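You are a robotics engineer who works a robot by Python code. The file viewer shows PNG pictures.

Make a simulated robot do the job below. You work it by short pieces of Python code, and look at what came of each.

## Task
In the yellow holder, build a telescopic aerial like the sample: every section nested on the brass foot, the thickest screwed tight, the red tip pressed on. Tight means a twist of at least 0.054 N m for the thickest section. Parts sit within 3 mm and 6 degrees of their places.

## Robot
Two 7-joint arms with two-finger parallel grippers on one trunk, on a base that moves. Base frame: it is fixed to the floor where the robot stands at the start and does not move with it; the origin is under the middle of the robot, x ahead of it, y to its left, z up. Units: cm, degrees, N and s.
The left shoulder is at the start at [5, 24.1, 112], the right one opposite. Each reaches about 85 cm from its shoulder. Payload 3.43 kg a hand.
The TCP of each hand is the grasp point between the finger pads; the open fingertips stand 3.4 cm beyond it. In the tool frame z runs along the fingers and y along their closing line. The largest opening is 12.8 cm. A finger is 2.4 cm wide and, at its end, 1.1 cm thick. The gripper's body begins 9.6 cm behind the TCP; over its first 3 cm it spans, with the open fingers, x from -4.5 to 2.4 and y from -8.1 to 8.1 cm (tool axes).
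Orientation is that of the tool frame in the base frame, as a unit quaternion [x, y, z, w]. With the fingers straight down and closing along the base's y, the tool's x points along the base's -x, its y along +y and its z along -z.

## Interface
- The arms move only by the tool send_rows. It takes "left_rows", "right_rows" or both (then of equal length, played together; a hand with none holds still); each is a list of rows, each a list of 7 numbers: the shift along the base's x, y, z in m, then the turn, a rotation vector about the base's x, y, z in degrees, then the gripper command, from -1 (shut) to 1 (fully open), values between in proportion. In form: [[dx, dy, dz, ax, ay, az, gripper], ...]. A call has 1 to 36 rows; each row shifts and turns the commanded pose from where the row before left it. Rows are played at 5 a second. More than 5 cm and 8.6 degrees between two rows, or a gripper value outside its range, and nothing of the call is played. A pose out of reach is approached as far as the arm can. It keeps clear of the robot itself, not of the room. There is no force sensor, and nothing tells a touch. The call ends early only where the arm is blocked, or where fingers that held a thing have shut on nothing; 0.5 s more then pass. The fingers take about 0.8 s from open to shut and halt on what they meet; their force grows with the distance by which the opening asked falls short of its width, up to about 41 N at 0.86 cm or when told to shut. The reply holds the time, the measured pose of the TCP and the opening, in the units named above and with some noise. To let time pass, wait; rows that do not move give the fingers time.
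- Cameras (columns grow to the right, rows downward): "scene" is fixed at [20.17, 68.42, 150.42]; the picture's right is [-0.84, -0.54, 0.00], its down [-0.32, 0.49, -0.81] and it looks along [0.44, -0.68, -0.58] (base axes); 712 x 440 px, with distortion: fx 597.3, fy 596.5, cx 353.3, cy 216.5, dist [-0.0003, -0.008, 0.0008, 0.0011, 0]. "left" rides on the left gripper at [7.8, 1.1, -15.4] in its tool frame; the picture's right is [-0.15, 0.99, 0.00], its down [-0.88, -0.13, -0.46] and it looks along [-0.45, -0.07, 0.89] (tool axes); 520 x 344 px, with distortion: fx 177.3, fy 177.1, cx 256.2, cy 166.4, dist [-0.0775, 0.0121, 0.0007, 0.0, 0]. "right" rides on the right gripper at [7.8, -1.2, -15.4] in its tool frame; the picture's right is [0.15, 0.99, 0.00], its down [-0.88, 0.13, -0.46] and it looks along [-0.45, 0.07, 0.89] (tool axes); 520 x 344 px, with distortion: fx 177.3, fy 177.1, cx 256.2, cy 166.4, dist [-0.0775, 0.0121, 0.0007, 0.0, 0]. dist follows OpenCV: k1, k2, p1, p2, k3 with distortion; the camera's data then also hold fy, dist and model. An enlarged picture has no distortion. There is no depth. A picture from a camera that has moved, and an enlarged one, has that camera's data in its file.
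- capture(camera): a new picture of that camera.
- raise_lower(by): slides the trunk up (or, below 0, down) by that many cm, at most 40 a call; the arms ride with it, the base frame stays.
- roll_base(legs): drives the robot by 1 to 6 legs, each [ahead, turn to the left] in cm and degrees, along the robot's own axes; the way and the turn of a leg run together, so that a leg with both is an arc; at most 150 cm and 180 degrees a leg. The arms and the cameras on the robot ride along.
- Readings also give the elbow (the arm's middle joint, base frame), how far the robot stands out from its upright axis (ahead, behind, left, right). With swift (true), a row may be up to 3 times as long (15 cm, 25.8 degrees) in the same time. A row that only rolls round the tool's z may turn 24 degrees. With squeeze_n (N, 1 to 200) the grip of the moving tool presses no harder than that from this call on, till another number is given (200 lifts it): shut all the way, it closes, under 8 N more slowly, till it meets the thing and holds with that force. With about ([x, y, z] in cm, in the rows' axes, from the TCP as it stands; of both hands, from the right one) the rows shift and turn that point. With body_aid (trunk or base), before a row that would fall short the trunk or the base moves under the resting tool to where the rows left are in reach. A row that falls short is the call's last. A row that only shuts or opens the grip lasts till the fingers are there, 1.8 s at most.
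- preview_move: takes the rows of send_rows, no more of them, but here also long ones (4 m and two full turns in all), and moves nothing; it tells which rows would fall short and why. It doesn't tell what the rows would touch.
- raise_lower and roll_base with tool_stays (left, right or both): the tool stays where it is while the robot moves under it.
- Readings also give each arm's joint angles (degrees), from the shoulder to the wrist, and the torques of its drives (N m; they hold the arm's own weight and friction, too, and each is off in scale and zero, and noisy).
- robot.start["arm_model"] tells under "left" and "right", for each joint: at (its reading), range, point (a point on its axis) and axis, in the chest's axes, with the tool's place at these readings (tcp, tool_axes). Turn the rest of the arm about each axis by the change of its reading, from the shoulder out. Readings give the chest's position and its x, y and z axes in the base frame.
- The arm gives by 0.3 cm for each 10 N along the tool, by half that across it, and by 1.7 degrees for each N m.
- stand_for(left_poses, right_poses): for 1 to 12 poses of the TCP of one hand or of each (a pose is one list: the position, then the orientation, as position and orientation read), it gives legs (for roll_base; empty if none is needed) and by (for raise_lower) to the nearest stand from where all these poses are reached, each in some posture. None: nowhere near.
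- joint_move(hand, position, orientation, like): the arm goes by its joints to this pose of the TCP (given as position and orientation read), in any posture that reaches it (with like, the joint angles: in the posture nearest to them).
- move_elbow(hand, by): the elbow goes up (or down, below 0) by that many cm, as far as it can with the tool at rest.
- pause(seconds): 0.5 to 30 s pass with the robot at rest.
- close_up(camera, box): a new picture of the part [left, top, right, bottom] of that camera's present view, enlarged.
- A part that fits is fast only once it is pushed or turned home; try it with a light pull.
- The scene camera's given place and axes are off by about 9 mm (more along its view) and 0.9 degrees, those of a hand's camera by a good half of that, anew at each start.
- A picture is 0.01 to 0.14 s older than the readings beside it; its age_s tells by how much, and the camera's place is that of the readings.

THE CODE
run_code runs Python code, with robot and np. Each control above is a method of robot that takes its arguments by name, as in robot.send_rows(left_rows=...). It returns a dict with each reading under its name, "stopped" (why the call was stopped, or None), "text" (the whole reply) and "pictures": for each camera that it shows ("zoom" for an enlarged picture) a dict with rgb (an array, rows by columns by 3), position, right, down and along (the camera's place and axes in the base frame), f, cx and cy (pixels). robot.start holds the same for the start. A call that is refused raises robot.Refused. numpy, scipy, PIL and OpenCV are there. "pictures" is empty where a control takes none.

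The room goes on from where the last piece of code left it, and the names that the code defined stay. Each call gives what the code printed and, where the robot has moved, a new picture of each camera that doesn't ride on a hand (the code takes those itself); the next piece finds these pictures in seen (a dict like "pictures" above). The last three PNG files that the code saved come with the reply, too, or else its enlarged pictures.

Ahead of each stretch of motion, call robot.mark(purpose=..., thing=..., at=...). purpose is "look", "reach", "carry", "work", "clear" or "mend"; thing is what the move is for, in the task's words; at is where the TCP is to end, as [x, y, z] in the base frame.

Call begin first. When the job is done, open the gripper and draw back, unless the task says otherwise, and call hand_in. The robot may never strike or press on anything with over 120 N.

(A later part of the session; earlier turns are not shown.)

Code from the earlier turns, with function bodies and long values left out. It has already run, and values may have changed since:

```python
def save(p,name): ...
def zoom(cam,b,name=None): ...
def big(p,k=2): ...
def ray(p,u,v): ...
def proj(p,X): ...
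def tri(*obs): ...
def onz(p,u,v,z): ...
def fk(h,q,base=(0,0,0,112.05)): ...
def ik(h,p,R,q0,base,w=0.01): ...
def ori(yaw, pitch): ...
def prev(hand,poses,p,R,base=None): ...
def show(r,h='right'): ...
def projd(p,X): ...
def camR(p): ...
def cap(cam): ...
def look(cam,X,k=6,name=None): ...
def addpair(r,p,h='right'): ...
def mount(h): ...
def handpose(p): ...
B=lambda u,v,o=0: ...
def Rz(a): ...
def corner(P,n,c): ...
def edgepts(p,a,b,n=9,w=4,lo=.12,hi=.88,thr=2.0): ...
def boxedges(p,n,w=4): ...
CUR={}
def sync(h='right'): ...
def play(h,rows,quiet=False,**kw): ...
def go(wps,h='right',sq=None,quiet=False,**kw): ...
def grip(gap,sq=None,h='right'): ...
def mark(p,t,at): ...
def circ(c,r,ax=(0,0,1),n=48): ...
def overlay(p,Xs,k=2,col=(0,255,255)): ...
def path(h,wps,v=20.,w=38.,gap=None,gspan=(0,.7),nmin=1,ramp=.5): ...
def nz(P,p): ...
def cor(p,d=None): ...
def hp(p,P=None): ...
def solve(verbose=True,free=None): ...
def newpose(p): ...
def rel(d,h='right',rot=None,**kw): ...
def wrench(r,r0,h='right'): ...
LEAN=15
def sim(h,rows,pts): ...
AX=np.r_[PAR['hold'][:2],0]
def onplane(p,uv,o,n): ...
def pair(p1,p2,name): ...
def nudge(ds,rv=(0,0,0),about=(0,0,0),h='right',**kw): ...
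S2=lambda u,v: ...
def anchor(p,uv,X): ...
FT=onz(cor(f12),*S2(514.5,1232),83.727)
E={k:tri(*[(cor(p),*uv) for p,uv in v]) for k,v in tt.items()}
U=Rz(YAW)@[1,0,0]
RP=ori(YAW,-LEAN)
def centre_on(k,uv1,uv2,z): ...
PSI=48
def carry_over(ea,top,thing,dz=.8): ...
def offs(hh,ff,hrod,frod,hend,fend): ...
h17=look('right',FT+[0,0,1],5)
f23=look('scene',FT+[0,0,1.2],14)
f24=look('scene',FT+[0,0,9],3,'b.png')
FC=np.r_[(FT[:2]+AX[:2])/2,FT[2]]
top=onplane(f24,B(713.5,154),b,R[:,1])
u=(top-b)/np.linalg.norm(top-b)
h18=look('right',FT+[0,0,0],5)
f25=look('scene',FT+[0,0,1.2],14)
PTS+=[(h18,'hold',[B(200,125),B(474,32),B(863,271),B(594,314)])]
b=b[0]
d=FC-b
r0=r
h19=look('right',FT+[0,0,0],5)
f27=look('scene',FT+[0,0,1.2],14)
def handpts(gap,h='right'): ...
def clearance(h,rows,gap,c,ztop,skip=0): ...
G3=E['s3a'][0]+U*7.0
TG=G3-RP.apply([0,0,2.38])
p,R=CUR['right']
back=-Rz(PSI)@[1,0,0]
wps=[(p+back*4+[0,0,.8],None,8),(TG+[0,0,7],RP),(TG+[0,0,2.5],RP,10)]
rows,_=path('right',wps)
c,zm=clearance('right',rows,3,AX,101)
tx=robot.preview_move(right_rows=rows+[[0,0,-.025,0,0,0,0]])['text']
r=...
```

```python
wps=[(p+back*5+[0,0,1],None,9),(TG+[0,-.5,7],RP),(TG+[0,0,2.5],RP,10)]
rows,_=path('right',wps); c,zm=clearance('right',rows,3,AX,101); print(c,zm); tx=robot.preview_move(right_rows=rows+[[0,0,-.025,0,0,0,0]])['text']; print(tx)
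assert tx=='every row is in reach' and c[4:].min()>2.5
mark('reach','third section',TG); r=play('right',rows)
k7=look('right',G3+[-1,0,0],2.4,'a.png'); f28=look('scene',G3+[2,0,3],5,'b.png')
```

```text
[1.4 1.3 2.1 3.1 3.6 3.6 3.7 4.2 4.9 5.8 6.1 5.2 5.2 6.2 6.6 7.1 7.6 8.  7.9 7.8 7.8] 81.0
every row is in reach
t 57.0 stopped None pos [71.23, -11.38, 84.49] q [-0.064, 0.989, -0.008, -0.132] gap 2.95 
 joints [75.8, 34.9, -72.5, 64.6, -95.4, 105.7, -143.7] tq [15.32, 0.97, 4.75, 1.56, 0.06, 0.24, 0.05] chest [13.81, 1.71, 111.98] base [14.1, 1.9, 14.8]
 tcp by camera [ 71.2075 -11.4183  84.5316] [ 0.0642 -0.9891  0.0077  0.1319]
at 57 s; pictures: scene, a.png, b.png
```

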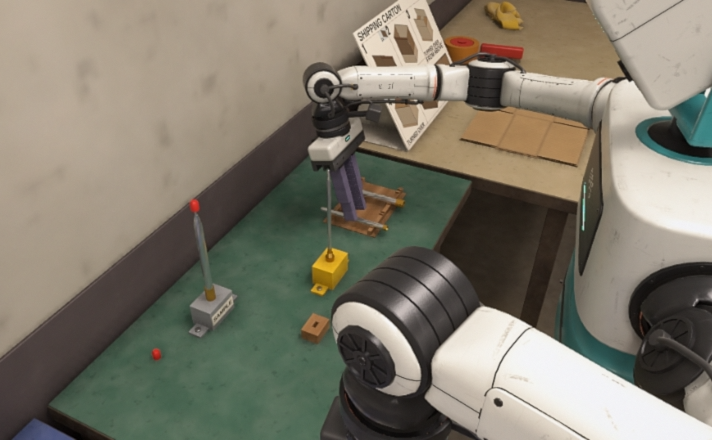

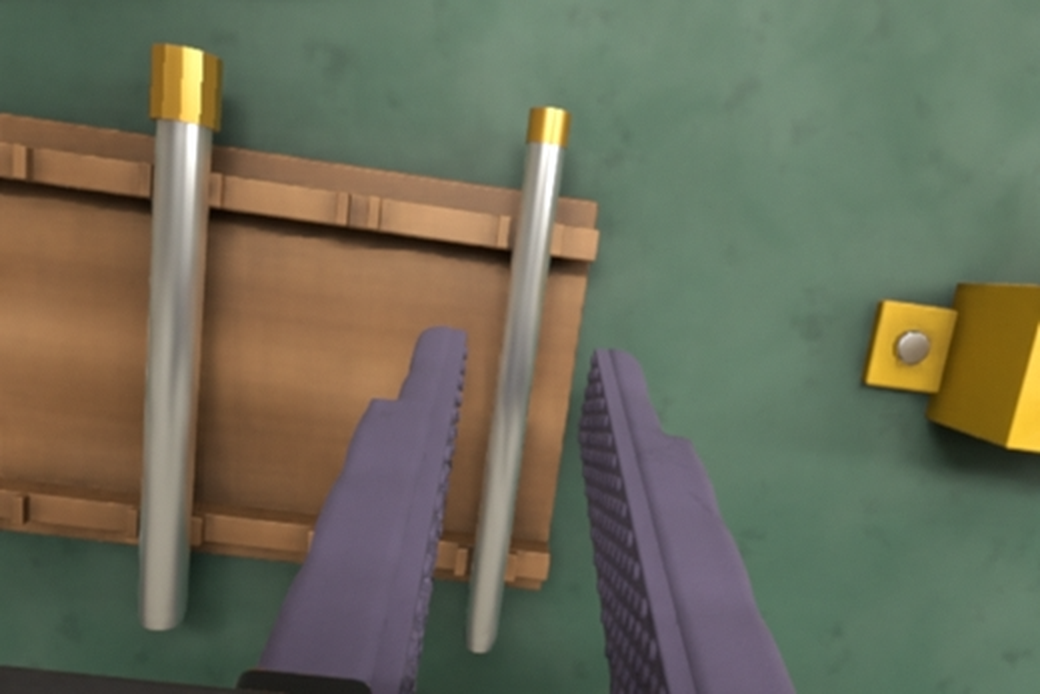

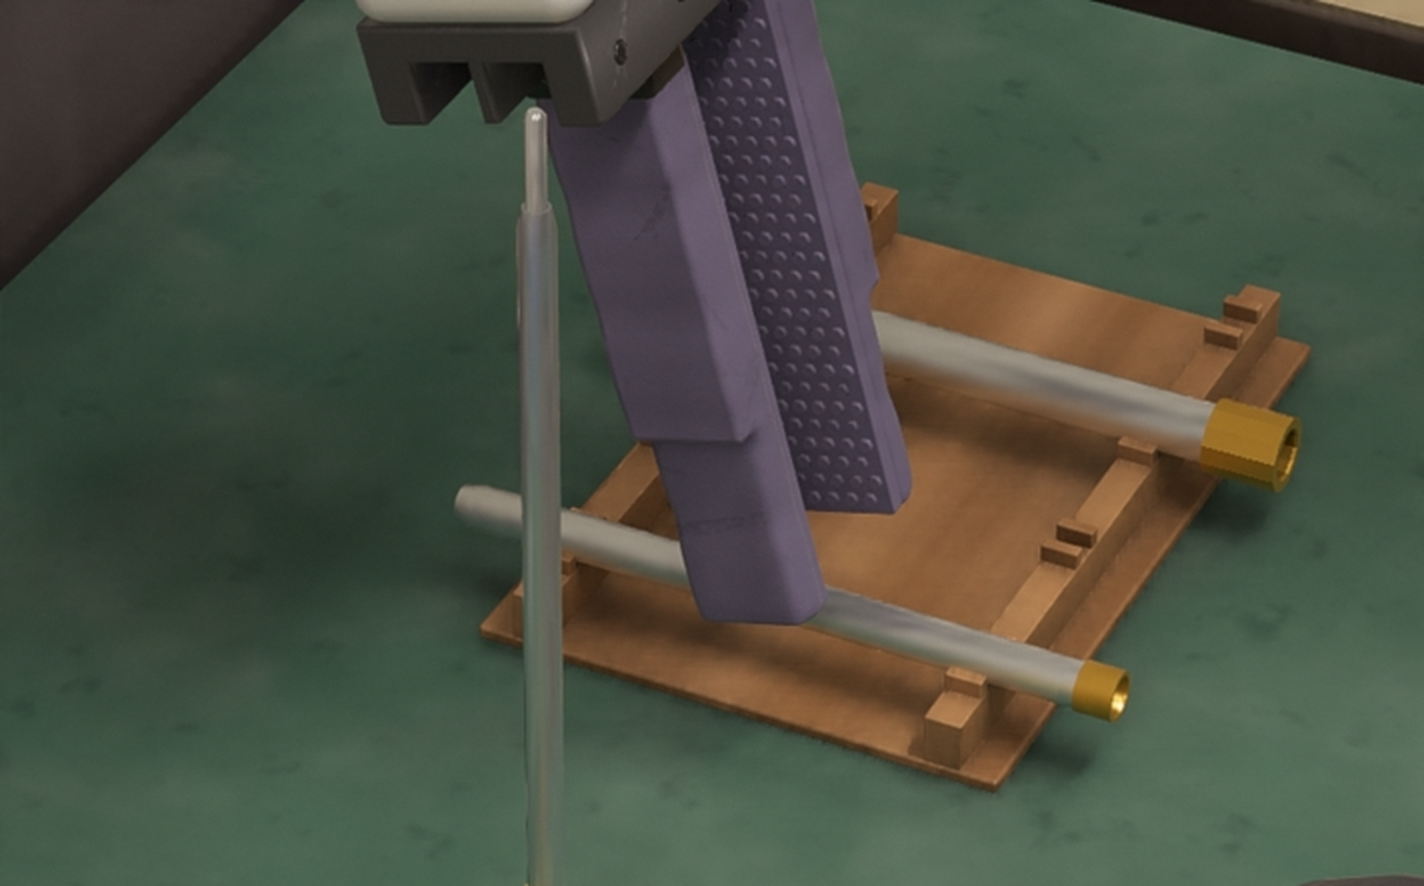

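```python
a3,b3_,dy,dyaw=centre_on(k7,B(550.5,109),B(479.5,650),79.78)
t,R=hp(k7)
r=nudge([[dy[0],dy[1],82.08-t[2]]],rv=[0,0,dyaw],v=5,gap=2.3)
r=grip(0,sq=18)
k8=look('right',G3+[-2,0,0],3); f29=look('scene',G3+[0,0,1],5); pair(k8,f29,'a.png')
RT=onz(cor(f28),*B(536,112),100.54); print('rod top',RT)
```

```text
len 14.666477000696418 y off -0.20276157915347864 dyaw 0.1049554277188798 [ 63.6916 -12.613   79.78  ] [ 78.2297 -10.6769  79.78  ]
t 58.6 stopped None pos [71.09, -11.81, 82.13] q [-0.063, 0.989, -0.007, -0.133] gap 2.24 
 joints [73.7, 34.9, -73.1, 63.7, -96.3, 103.1, -144.7] tq [15.48, 1.32, 5.25, 1.36, 0.06, 0.21, 0.03] chest [13.81, 1.71, 111.98] base [14.1, 1.9, 14.8]
 tcp by camera [ 71.2871 -11.8669  82.0709] [ 0.0616 -0.9893  0.0074  0.1323]
t 59.9 stopped None pos [71.09, -11.82, 82.11] q [-0.061, 0.989, -0.008, -0.133] gap 0.82 
 joints [73.7, 34.9, -73.1, 63.7, -96.3, 103.1, -144.7] tq [15.55, 1.08, 4.93, 1.67, 0.08, 0.22, 0.03] chest [13.81, 1.71, 111.98] base [14.1, 1.9, 14.8]
 tcp by camera [ 71.2807 -11.8753  82.0625] [ 0.0615 -0.9893  0.0074  0.1324]
rod top [ 66.4463   3.1257 100.54  ]
at 60 s; pictures: scene, a.png
```

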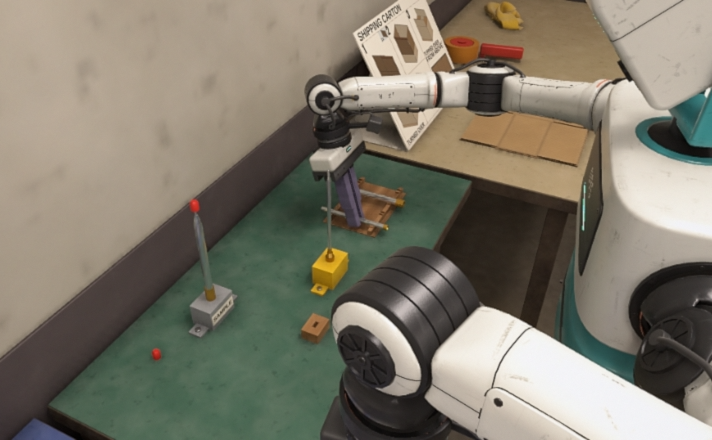

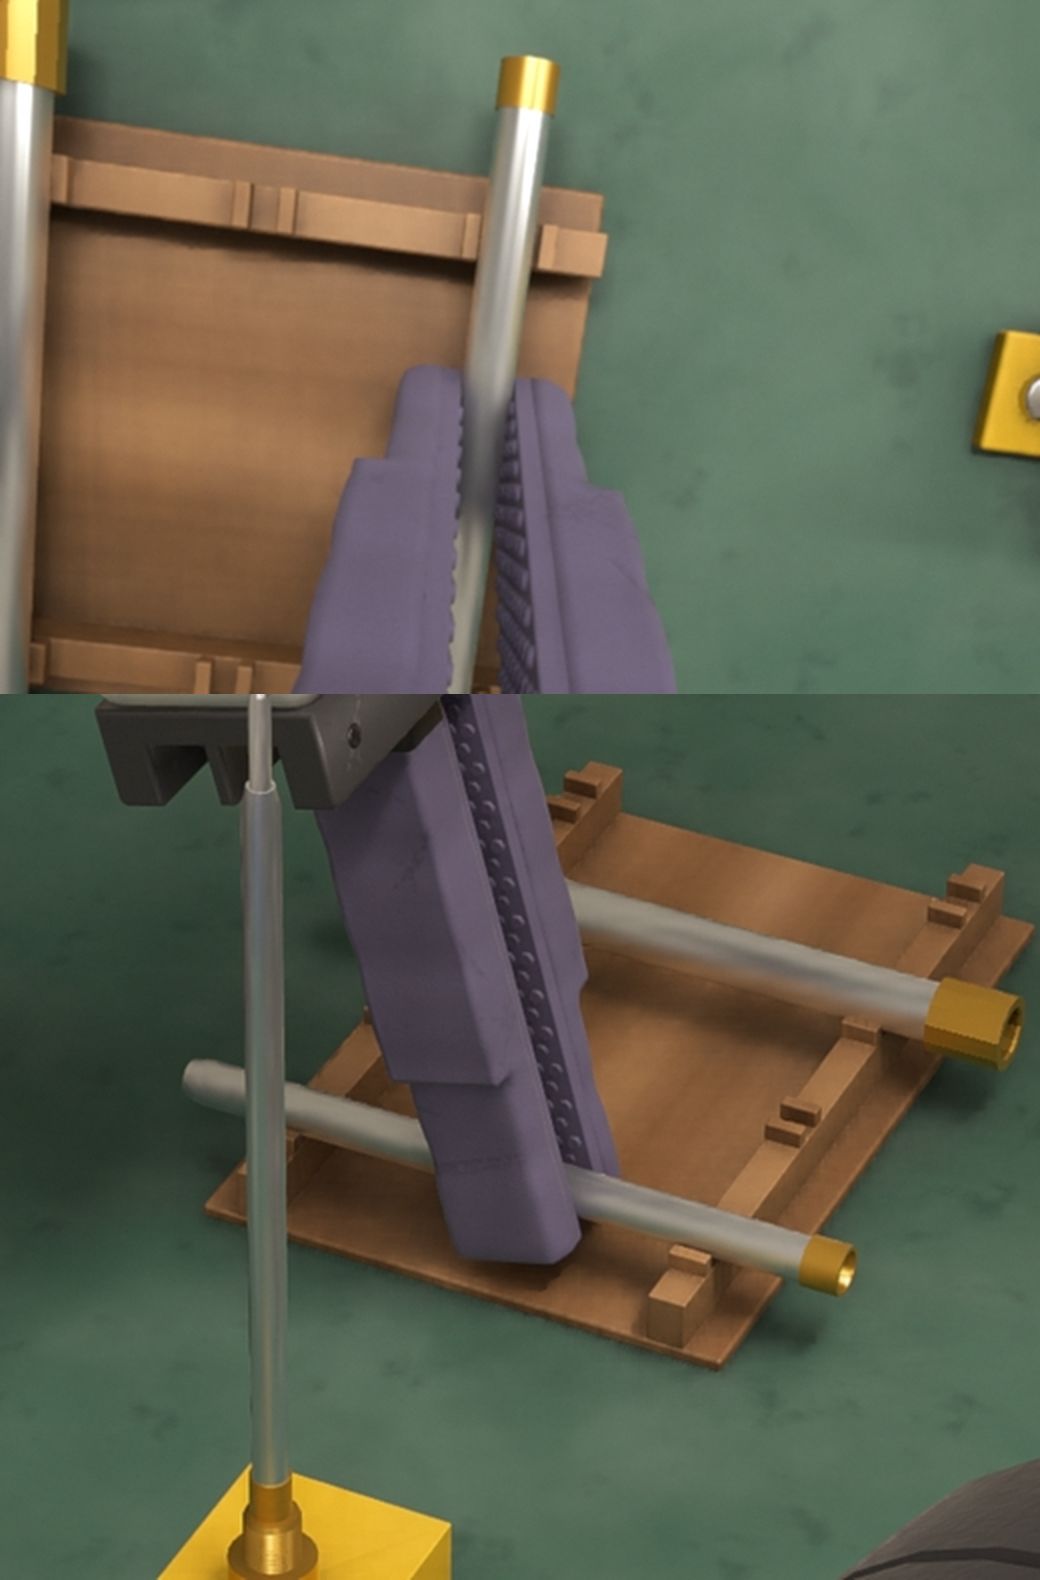

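```python
PSI=50; RI=ori(PSI,90-LEAN)
def carry_over(ea,top,thing,dz=.8):
    p,R=CUR['right']; tgt=top+[0,0,dz]-RI.apply(ea)
    wps=[(p+[0,0,1.2],None,4),(p+[0,0,4],None,12),(tgt+[.5,-4,1.6],RI),(tgt+[0,0,1.2],RI,9),(tgt,RI,4)]
    rows,_=path('right',wps); s=sim('right',rows,[ea]); print(s[-7:].round(1)); c,zm=clearance('right',rows,1,top,top[2]); print(c)
    tx=robot.preview_move(right_rows=rows+[[0,0,-.045,0,0,0,-1]]*4)['text']; print(tx)
    assert tx=='every row is in reach' and c.min()>4
    mark('carry',thing,tgt); return play('right',rows)
t,R=hp(k8); ea=R.T@(onz(cor(k8),*B(530.5,59),79.78)-t); print(ea); ea[1]=0
r=carry_over(ea,RT+[-.08,-.12,0],'third section',.7)
h20=look('right',RT+[0,0,.5],8); f30=look('scene',RT+[0,0,.5],14); pair(h20,f30,'a.png'); f31=look('scene',RT+[0,0,7],3,'b.png')
```

```text
[ 6.7057 -0.0375  4.1835]
[[ 65.8  -3.4 108.6  66.6  -2.1 100.8]
 [ 65.4  -2.3 109.7  66.7  -0.7 102.1]
 [ 65.2  -0.9 110.2  66.6   0.9 102.6]
 [ 65.    0.4 109.9  66.5   2.2 102.3]
 [ 64.9   1.1 109.4  66.4   2.9 101.8]
 [ 64.9   1.2 109.   66.4   3.  101.4]
 [ 64.9   1.2 108.8  66.4   3.  101.2]]
[7.8 7.8 7.8 7.5 7.  6.7 6.4 7.3 8.3 8.4 7.4 6.5 5.7 5.2 5.5 6.6 7.4 7.6 7.3 6.9 6.4 6.3]
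every row is in reach
t 64.7 stopped None pos [64.8, 1.26, 108.77] q [-0.333, 0.72, 0.257, 0.552] gap 0.82 
 joints [60.4, 67.2, -50.5, 137.6, -135.5, 43.9, -133.5] tq [8.24, 3.24, 5.94, -0.11, -0.58, -0.75, -0.08] chest [13.81, 1.71, 111.98] base [14.1, 1.9, 14.8]
 tcp by camera [ 64.7058   1.3993 108.7945] [ 0.3342 -0.7194 -0.2571 -0.5519]
at 65 s; pictures: scene, a.png, b.png
```

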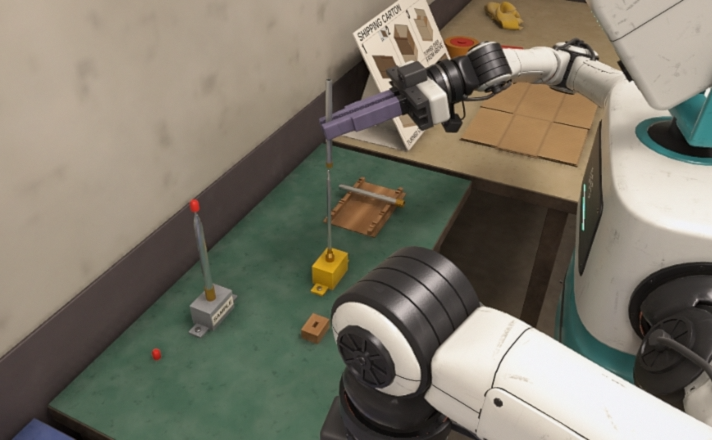

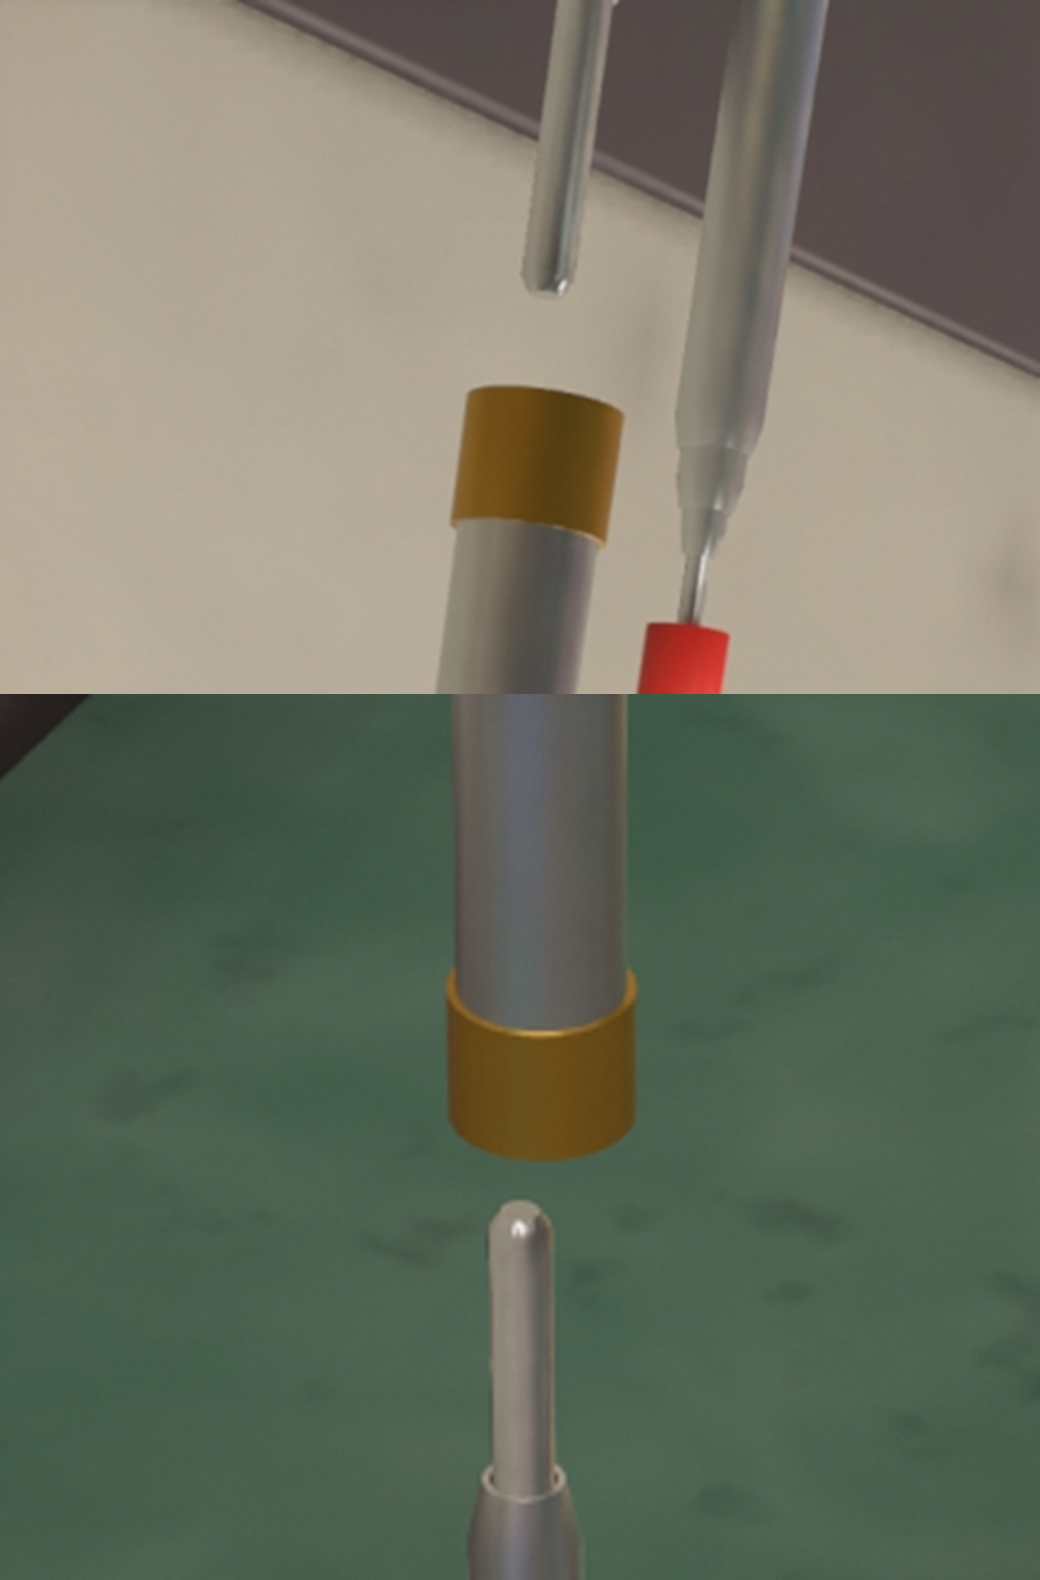

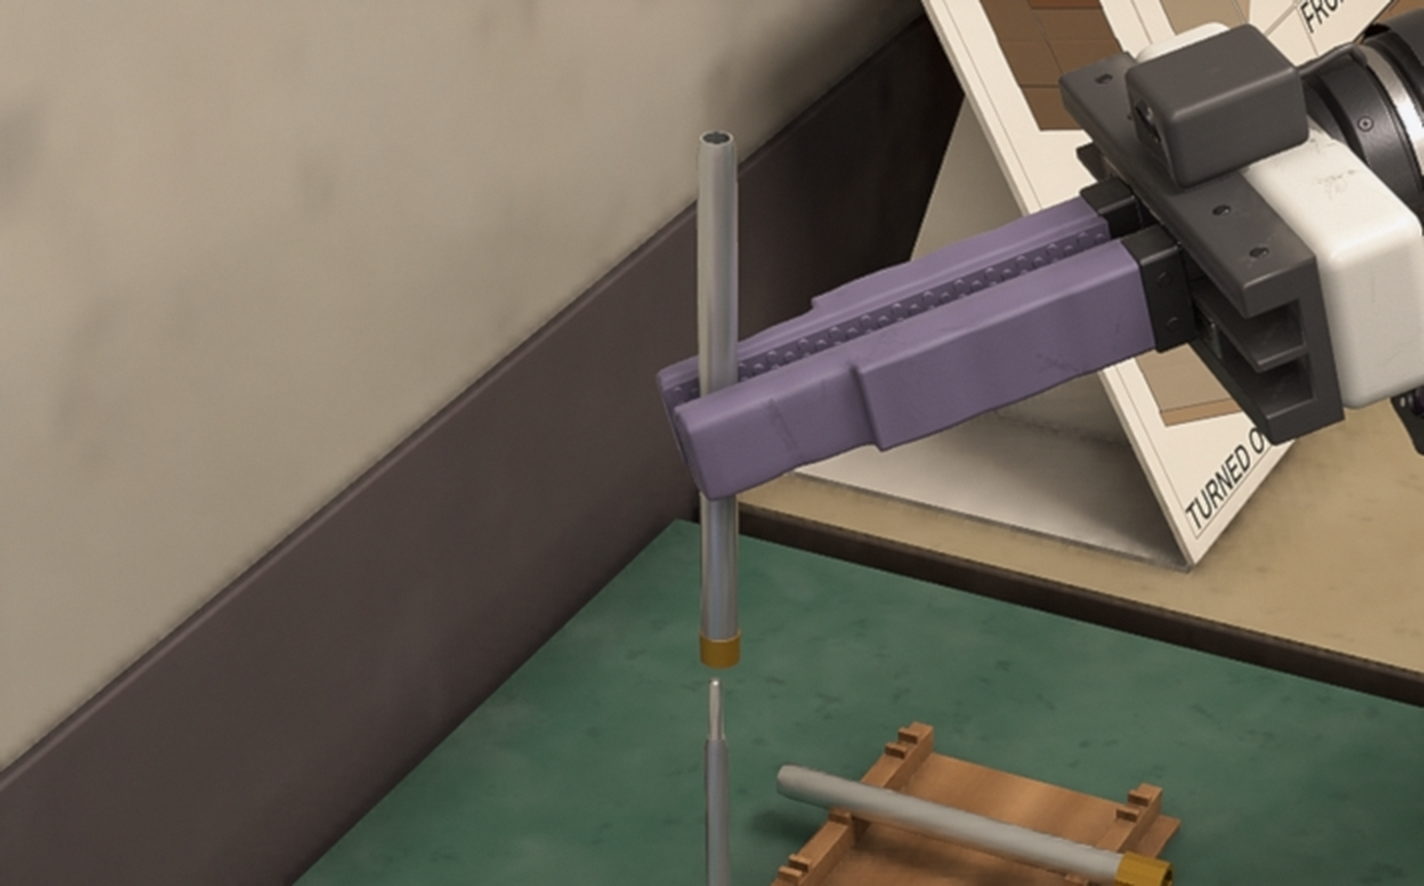

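```python
a,b=offs(h20,f30,(546,295),(520,1211),(546,404),(542,1112))
t,R=hp(h20); top=onplane(f31,B(716.5,137),b,R[:,1]); u=(top-b)/np.linalg.norm(top-b); print(top,u,np.linalg.norm(top-b)); ea=R.T@(b-t)
d=a-b; d2=FC-b
mark('carry','third section',AX+[0,0,83.75]-RI.apply(ea))
r=nudge([[d[0],d[1],-.4,1.2],[d[0],d[1],-3.2,3],[d2[0],d2[1],-6,6],[d2[0],d2[1],86.0-b[2],6]],rv=np.cross(u,[0,0,1]),about=ea,ramp=.4)
h21=look('right',FT+[0,0,0.3],4.5); f32=look('scene',FT+[0,0,1.2],14); pair(h21,f32,'a.png'); f33=look('scene',FT+[0,0,9],3,'b.png')
```

```text
rod (array([ 66.3771,   3.245 , 100.6373]), [0.003, 0.003]) end (array([ 66.2366,   3.2185, 101.3251]), [0.002, 0.002]) d [ 0.1405  0.0265 -0.6878]
[ 66.1984   3.177  115.8301] [-0.0026 -0.0029  1.    ] 14.505086613600351
t 68.9 stopped None pos [65.04, 1.21, 93.49] q [-0.333, 0.72, 0.257, 0.552] gap 0.82 
 joints [21.5, 60.3, -41.3, 131.4, -164.6, 29.4, -135.0] tq [7.37, 4.49, 5.18, 3.53, -0.62, -0.77, 0.0] chest [13.81, 1.68, 112.12] base [14.1, 1.9, 14.8]
 tcp by camera [64.9178  1.3392 93.6092] [ 0.3336 -0.7192 -0.2581 -0.5521]
at 69 s; pictures: scene, a.png, b.png
```

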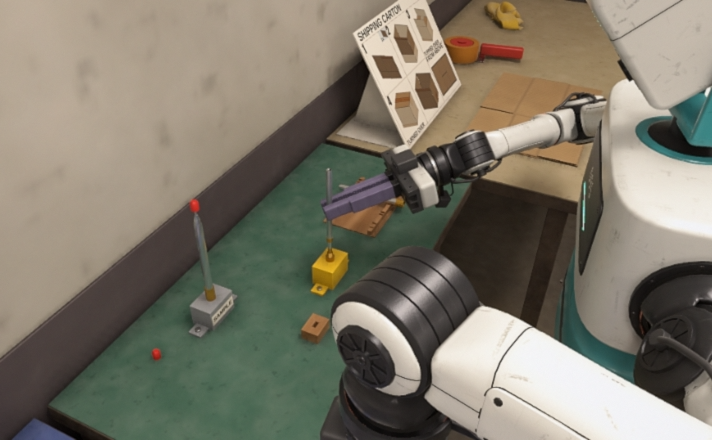

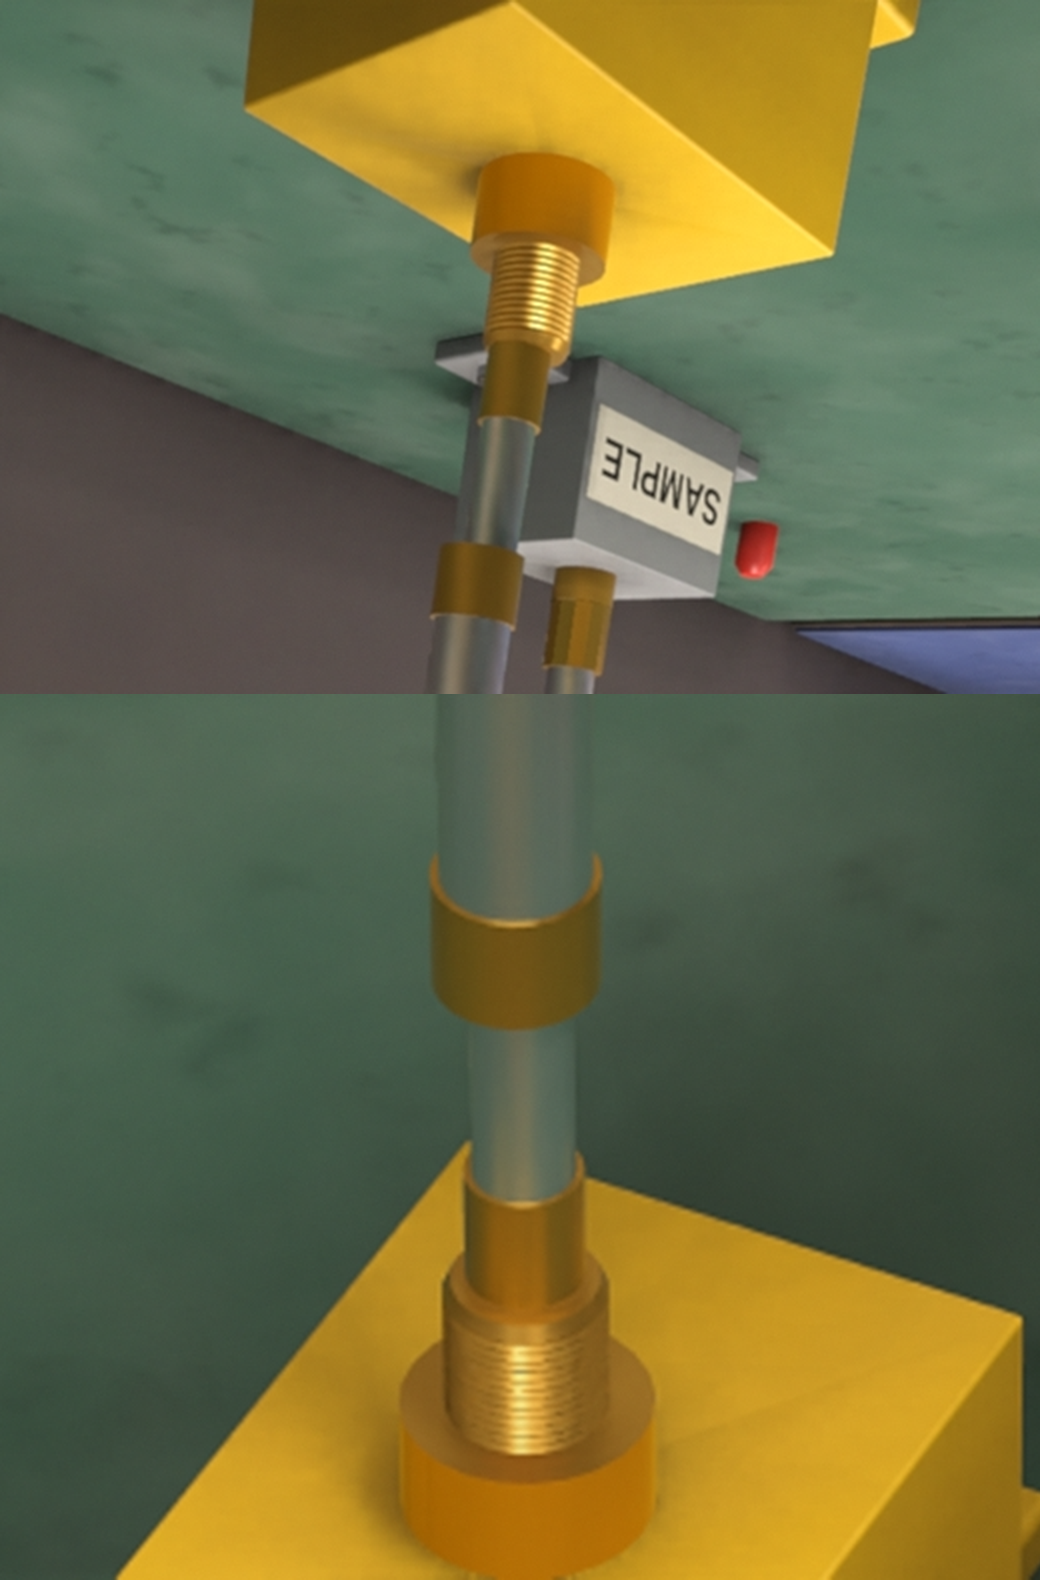

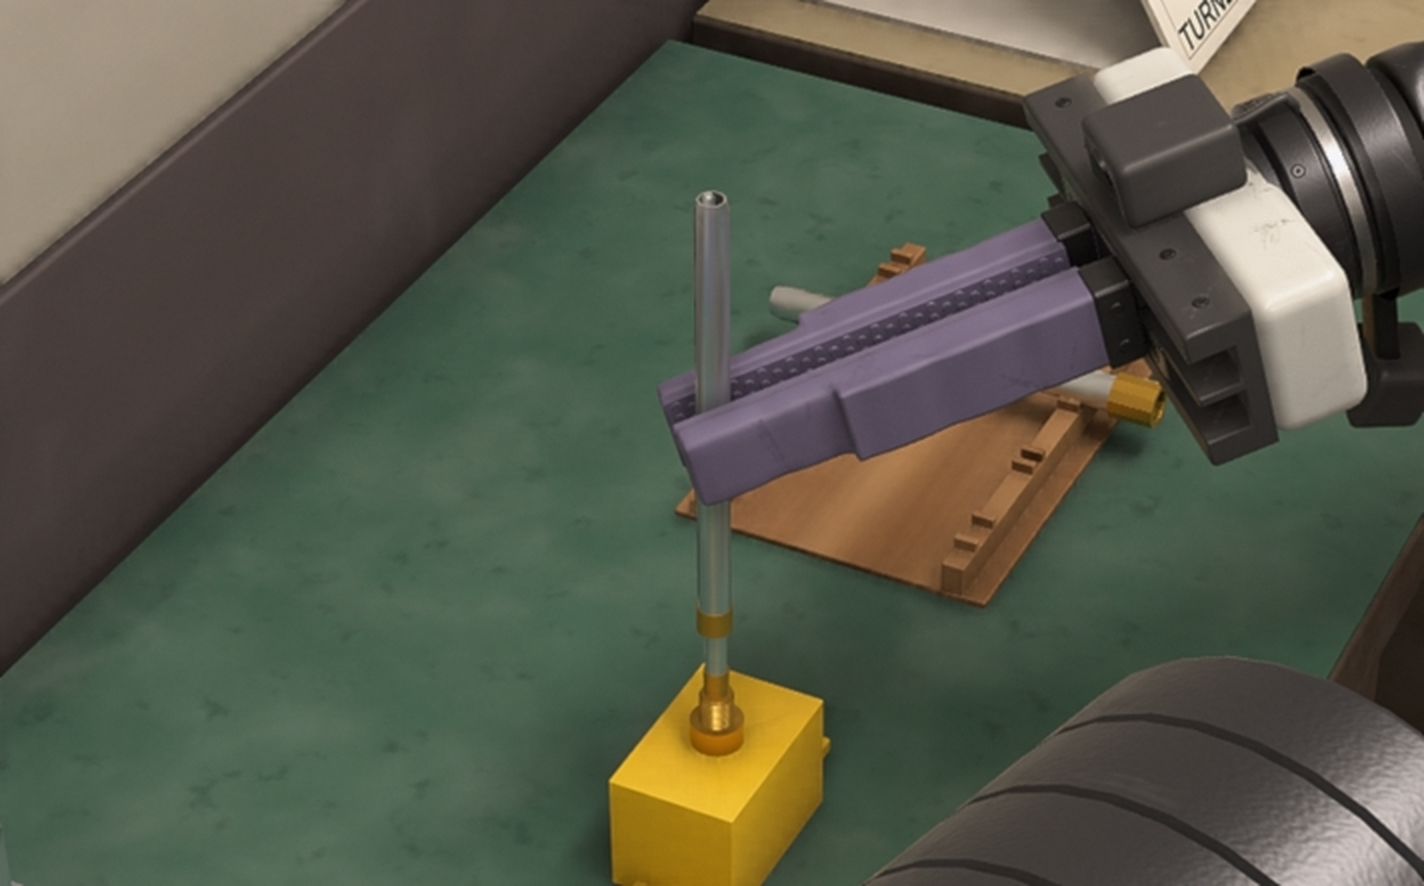

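```python
PTS+=[(h21,'hold',[B(243,108),None,B(833,255)]),(h21,'samp',[None,B(575,539),B(714,596),None,B(600,357),B(741,428)])]
solve(free=[newpose(h21)])
b=tri((cor(h21),*B(481.5,553)),(cor(f32),*S2(516,976))); print(b); b=b[0]; d=FC-b; print(d)
r0=r
r=nudge([[d[0]*.7,d[1]*.7,-.4,1],[d[0]*.7,d[1]*.7,d[2]+.03,2]],ramp=.3); print(wrench(r,r0))
h22=look('right',FT+[0,0,0],5); f34=look('scene',FT+[0,0,1.2],14); pair(h22,f34,'a.png'); f35=look('scene',FT+[0,0,16],10,'b.png')
```

```text
pt right 33 hold 0.39; pt right 33 samp 1.32; 
nright33 [-0.081 -0.138 -0.14   0.023 -0.084 -0.019] +- [0.033 0.052 0.057 0.069 0.069 0.089]
(array([66.4992,  3.0238, 86.0033]), [0.003, 0.003])
[-0.1625  0.1713 -2.2763]
t 71.0 stopped None pos [64.92, 1.32, 91.34] q [-0.333, 0.719, 0.257, 0.553] gap 0.82 
 joints [12.3, 54.3, -33.9, 129.4, -161.4, 28.4, -145.8] tq [6.25, 4.78, 4.12, 3.44, -0.27, -0.55, -0.04] chest [13.77, 1.83, 111.88] base [14.1, 1.9, 14.8]
 tcp by camera [64.8873  1.316  91.2488] [ 0.3338 -0.7187 -0.2574 -0.5529]
[2.1328 0.2563 1.7179]
at 71 s; pictures: scene, a.png, b.png
```

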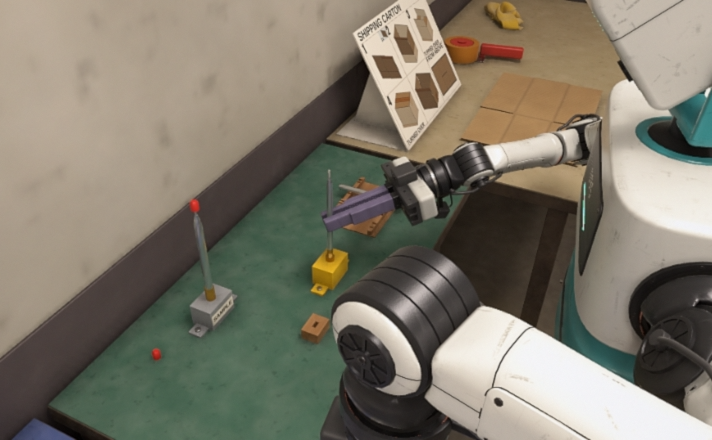

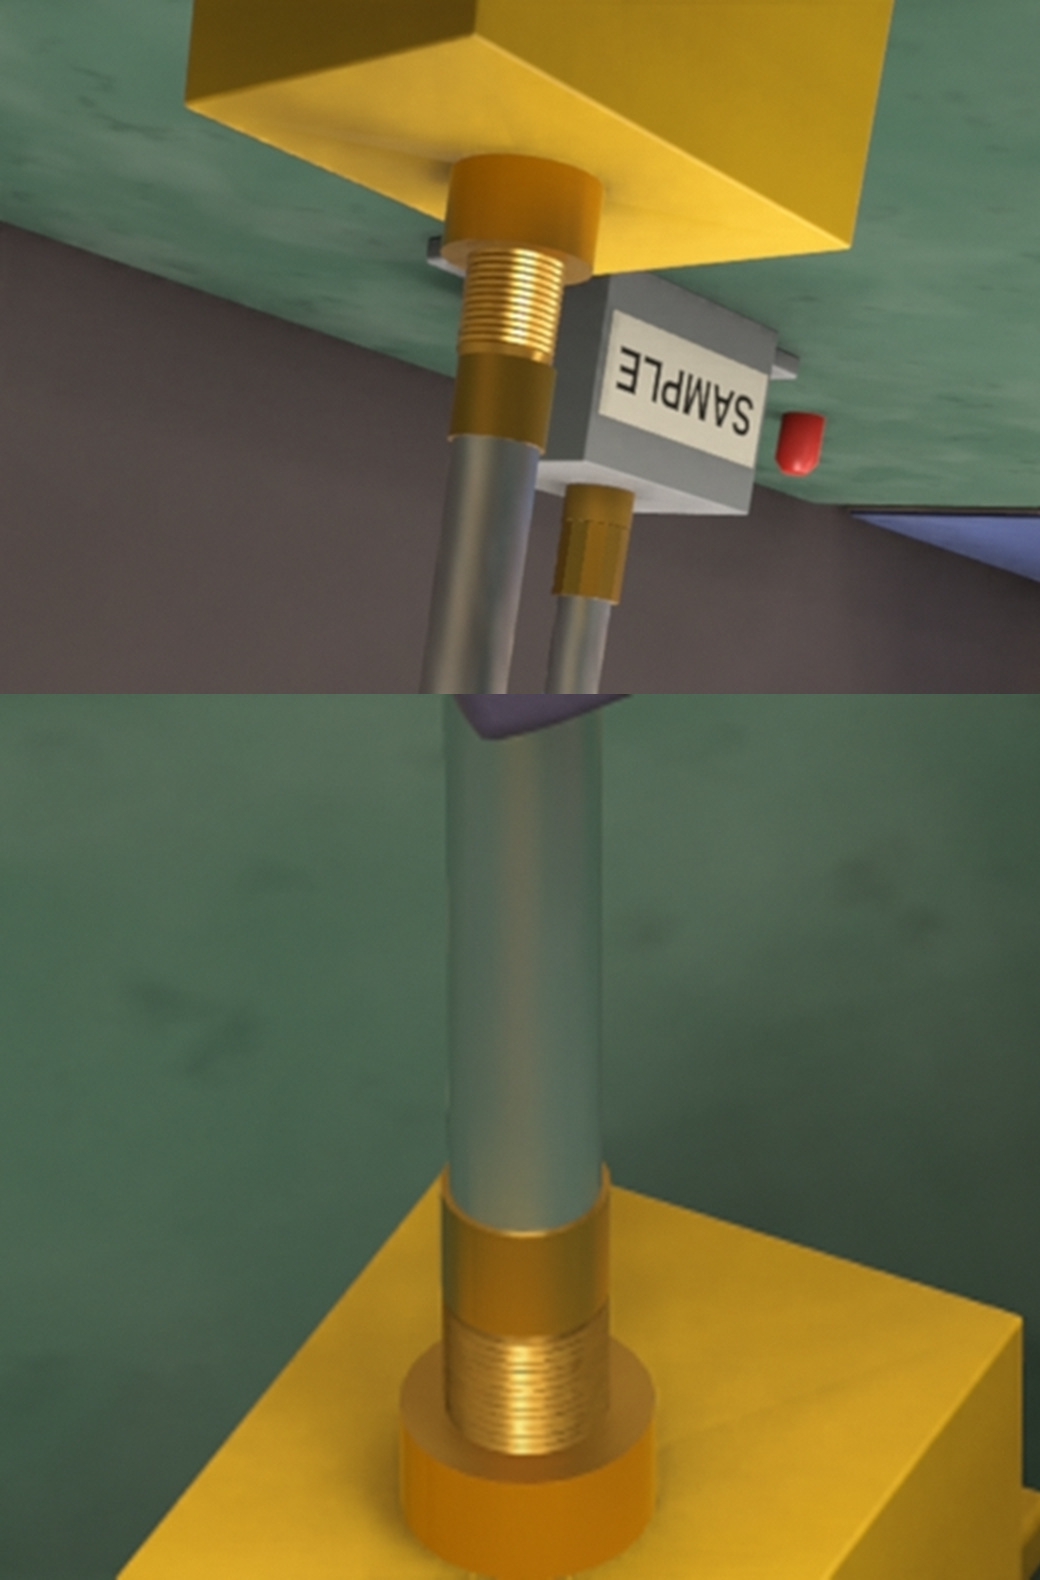

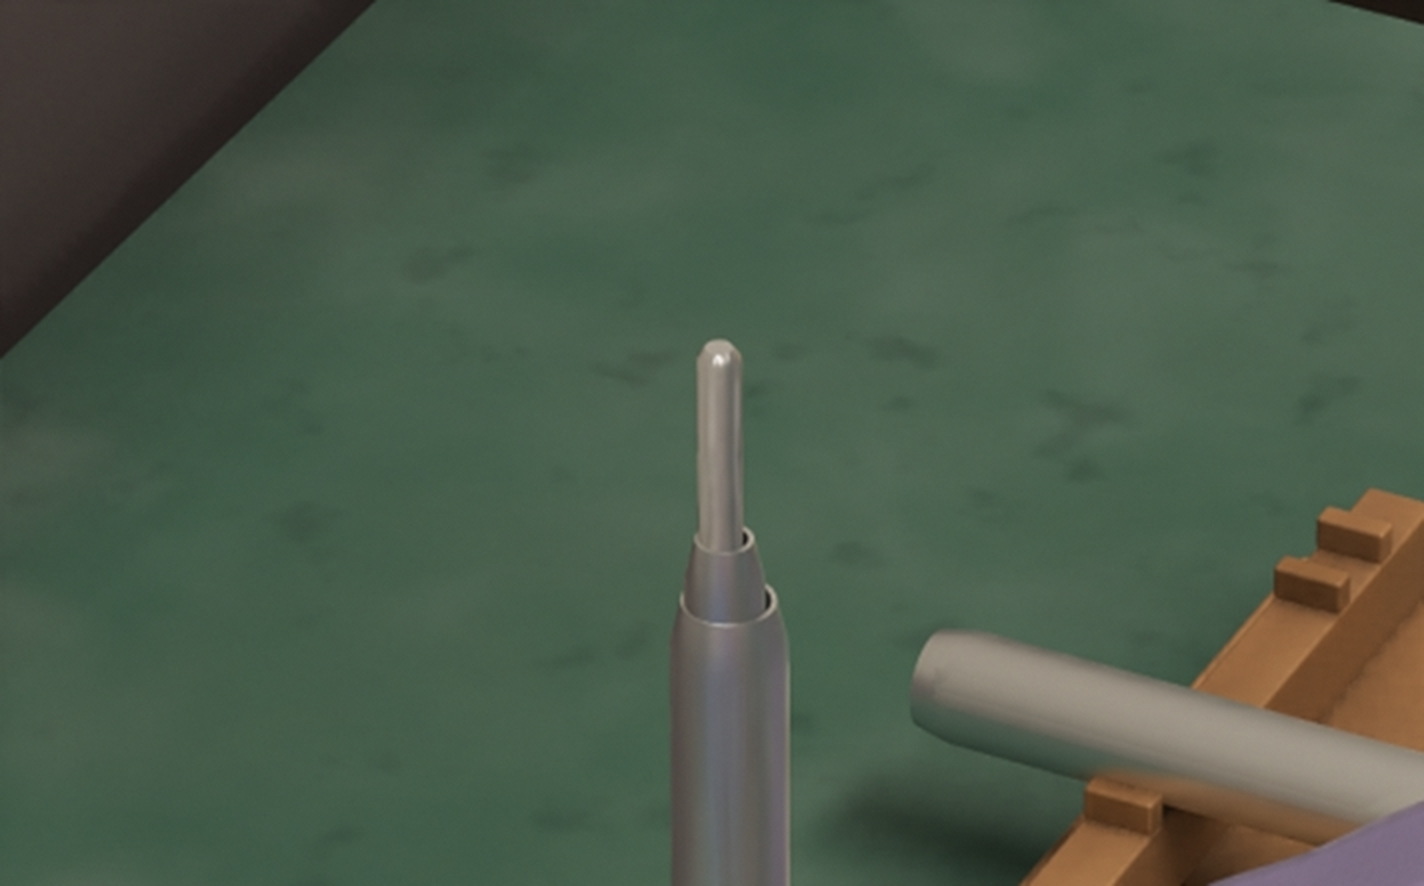

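```python
mark('clear','third section',CUR['right'][0])
r=grip(3.3)
G4=E['s4a'][0]+U*7.5; G4[2]=79.94; TG=G4-RP.apply([0,0,2.25]); print(TG)
p,R=CUR['right']; back=-Rz(PSI)@[1,0,0]
wps=[(p+back*4.5+[0,0,1],None,9),(TG+[0,0,7],RP),(TG+[0,0,2.7],RP,10)]
rows,_=path('right',wps); c,zm=clearance('right',rows,3.3,AX,101); print(c,zm); tx=robot.preview_move(right_rows=rows+[[0,0,-.025,0,0,0,0]])['text']; print(tx)
assert tx=='every row is in reach' and c[4:].min()>2.5
mark('reach','thickest section',TG); r=play('right',rows)
k9=look('right',G4+[-1,0,0],2.3,'a.png'); f36=look('scene',G4+[3,4,1],5,'b.png')
```

```text
t 71.8 stopped None pos [64.99, 1.35, 90.97] q [-0.335, 0.721, 0.255, 0.551] gap 3.35 
 joints [12.5, 54.5, -34.2, 129.3, -161.1, 28.6, -145.9] tq [7.85, 5.14, 4.73, 4.88, -0.4, -0.69, 0.0] chest [13.78, 1.83, 111.87] base [14.1, 1.9, 14.8]
 tcp by camera [64.9114  1.2605 91.0557] [ 0.3354 -0.72   -0.2563 -0.5509]
[ 72.9186 -20.2726  82.1133]
[ 1.5  1.5  2.1  3.   3.7  4.1  5.1  6.3  7.8  9.4  9.6  9.9 10.8 12.2 13.4 14.5 15.5 16.1 16.3 16.3 16.3] 81.2
every row is in reach
t 76.5 stopped None pos [72.91, -20.3, 84.97] q [-0.064, 0.99, -0.006, -0.128] gap 3.35 
 joints [75.6, 43.3, -71.2, 62.3, -96.8, 106.2, -154.7] tq [14.64, 1.79, 5.04, 1.47, -0.05, 0.18, -0.01] chest [13.78, 1.83, 111.9] base [14.1, 1.9, 14.8]
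 tcp by camera [ 72.8731 -20.2271  84.8387] [ 0.0635 -0.9897  0.0066  0.1279]
at 77 s; pictures: scene, a.png, b.png
```

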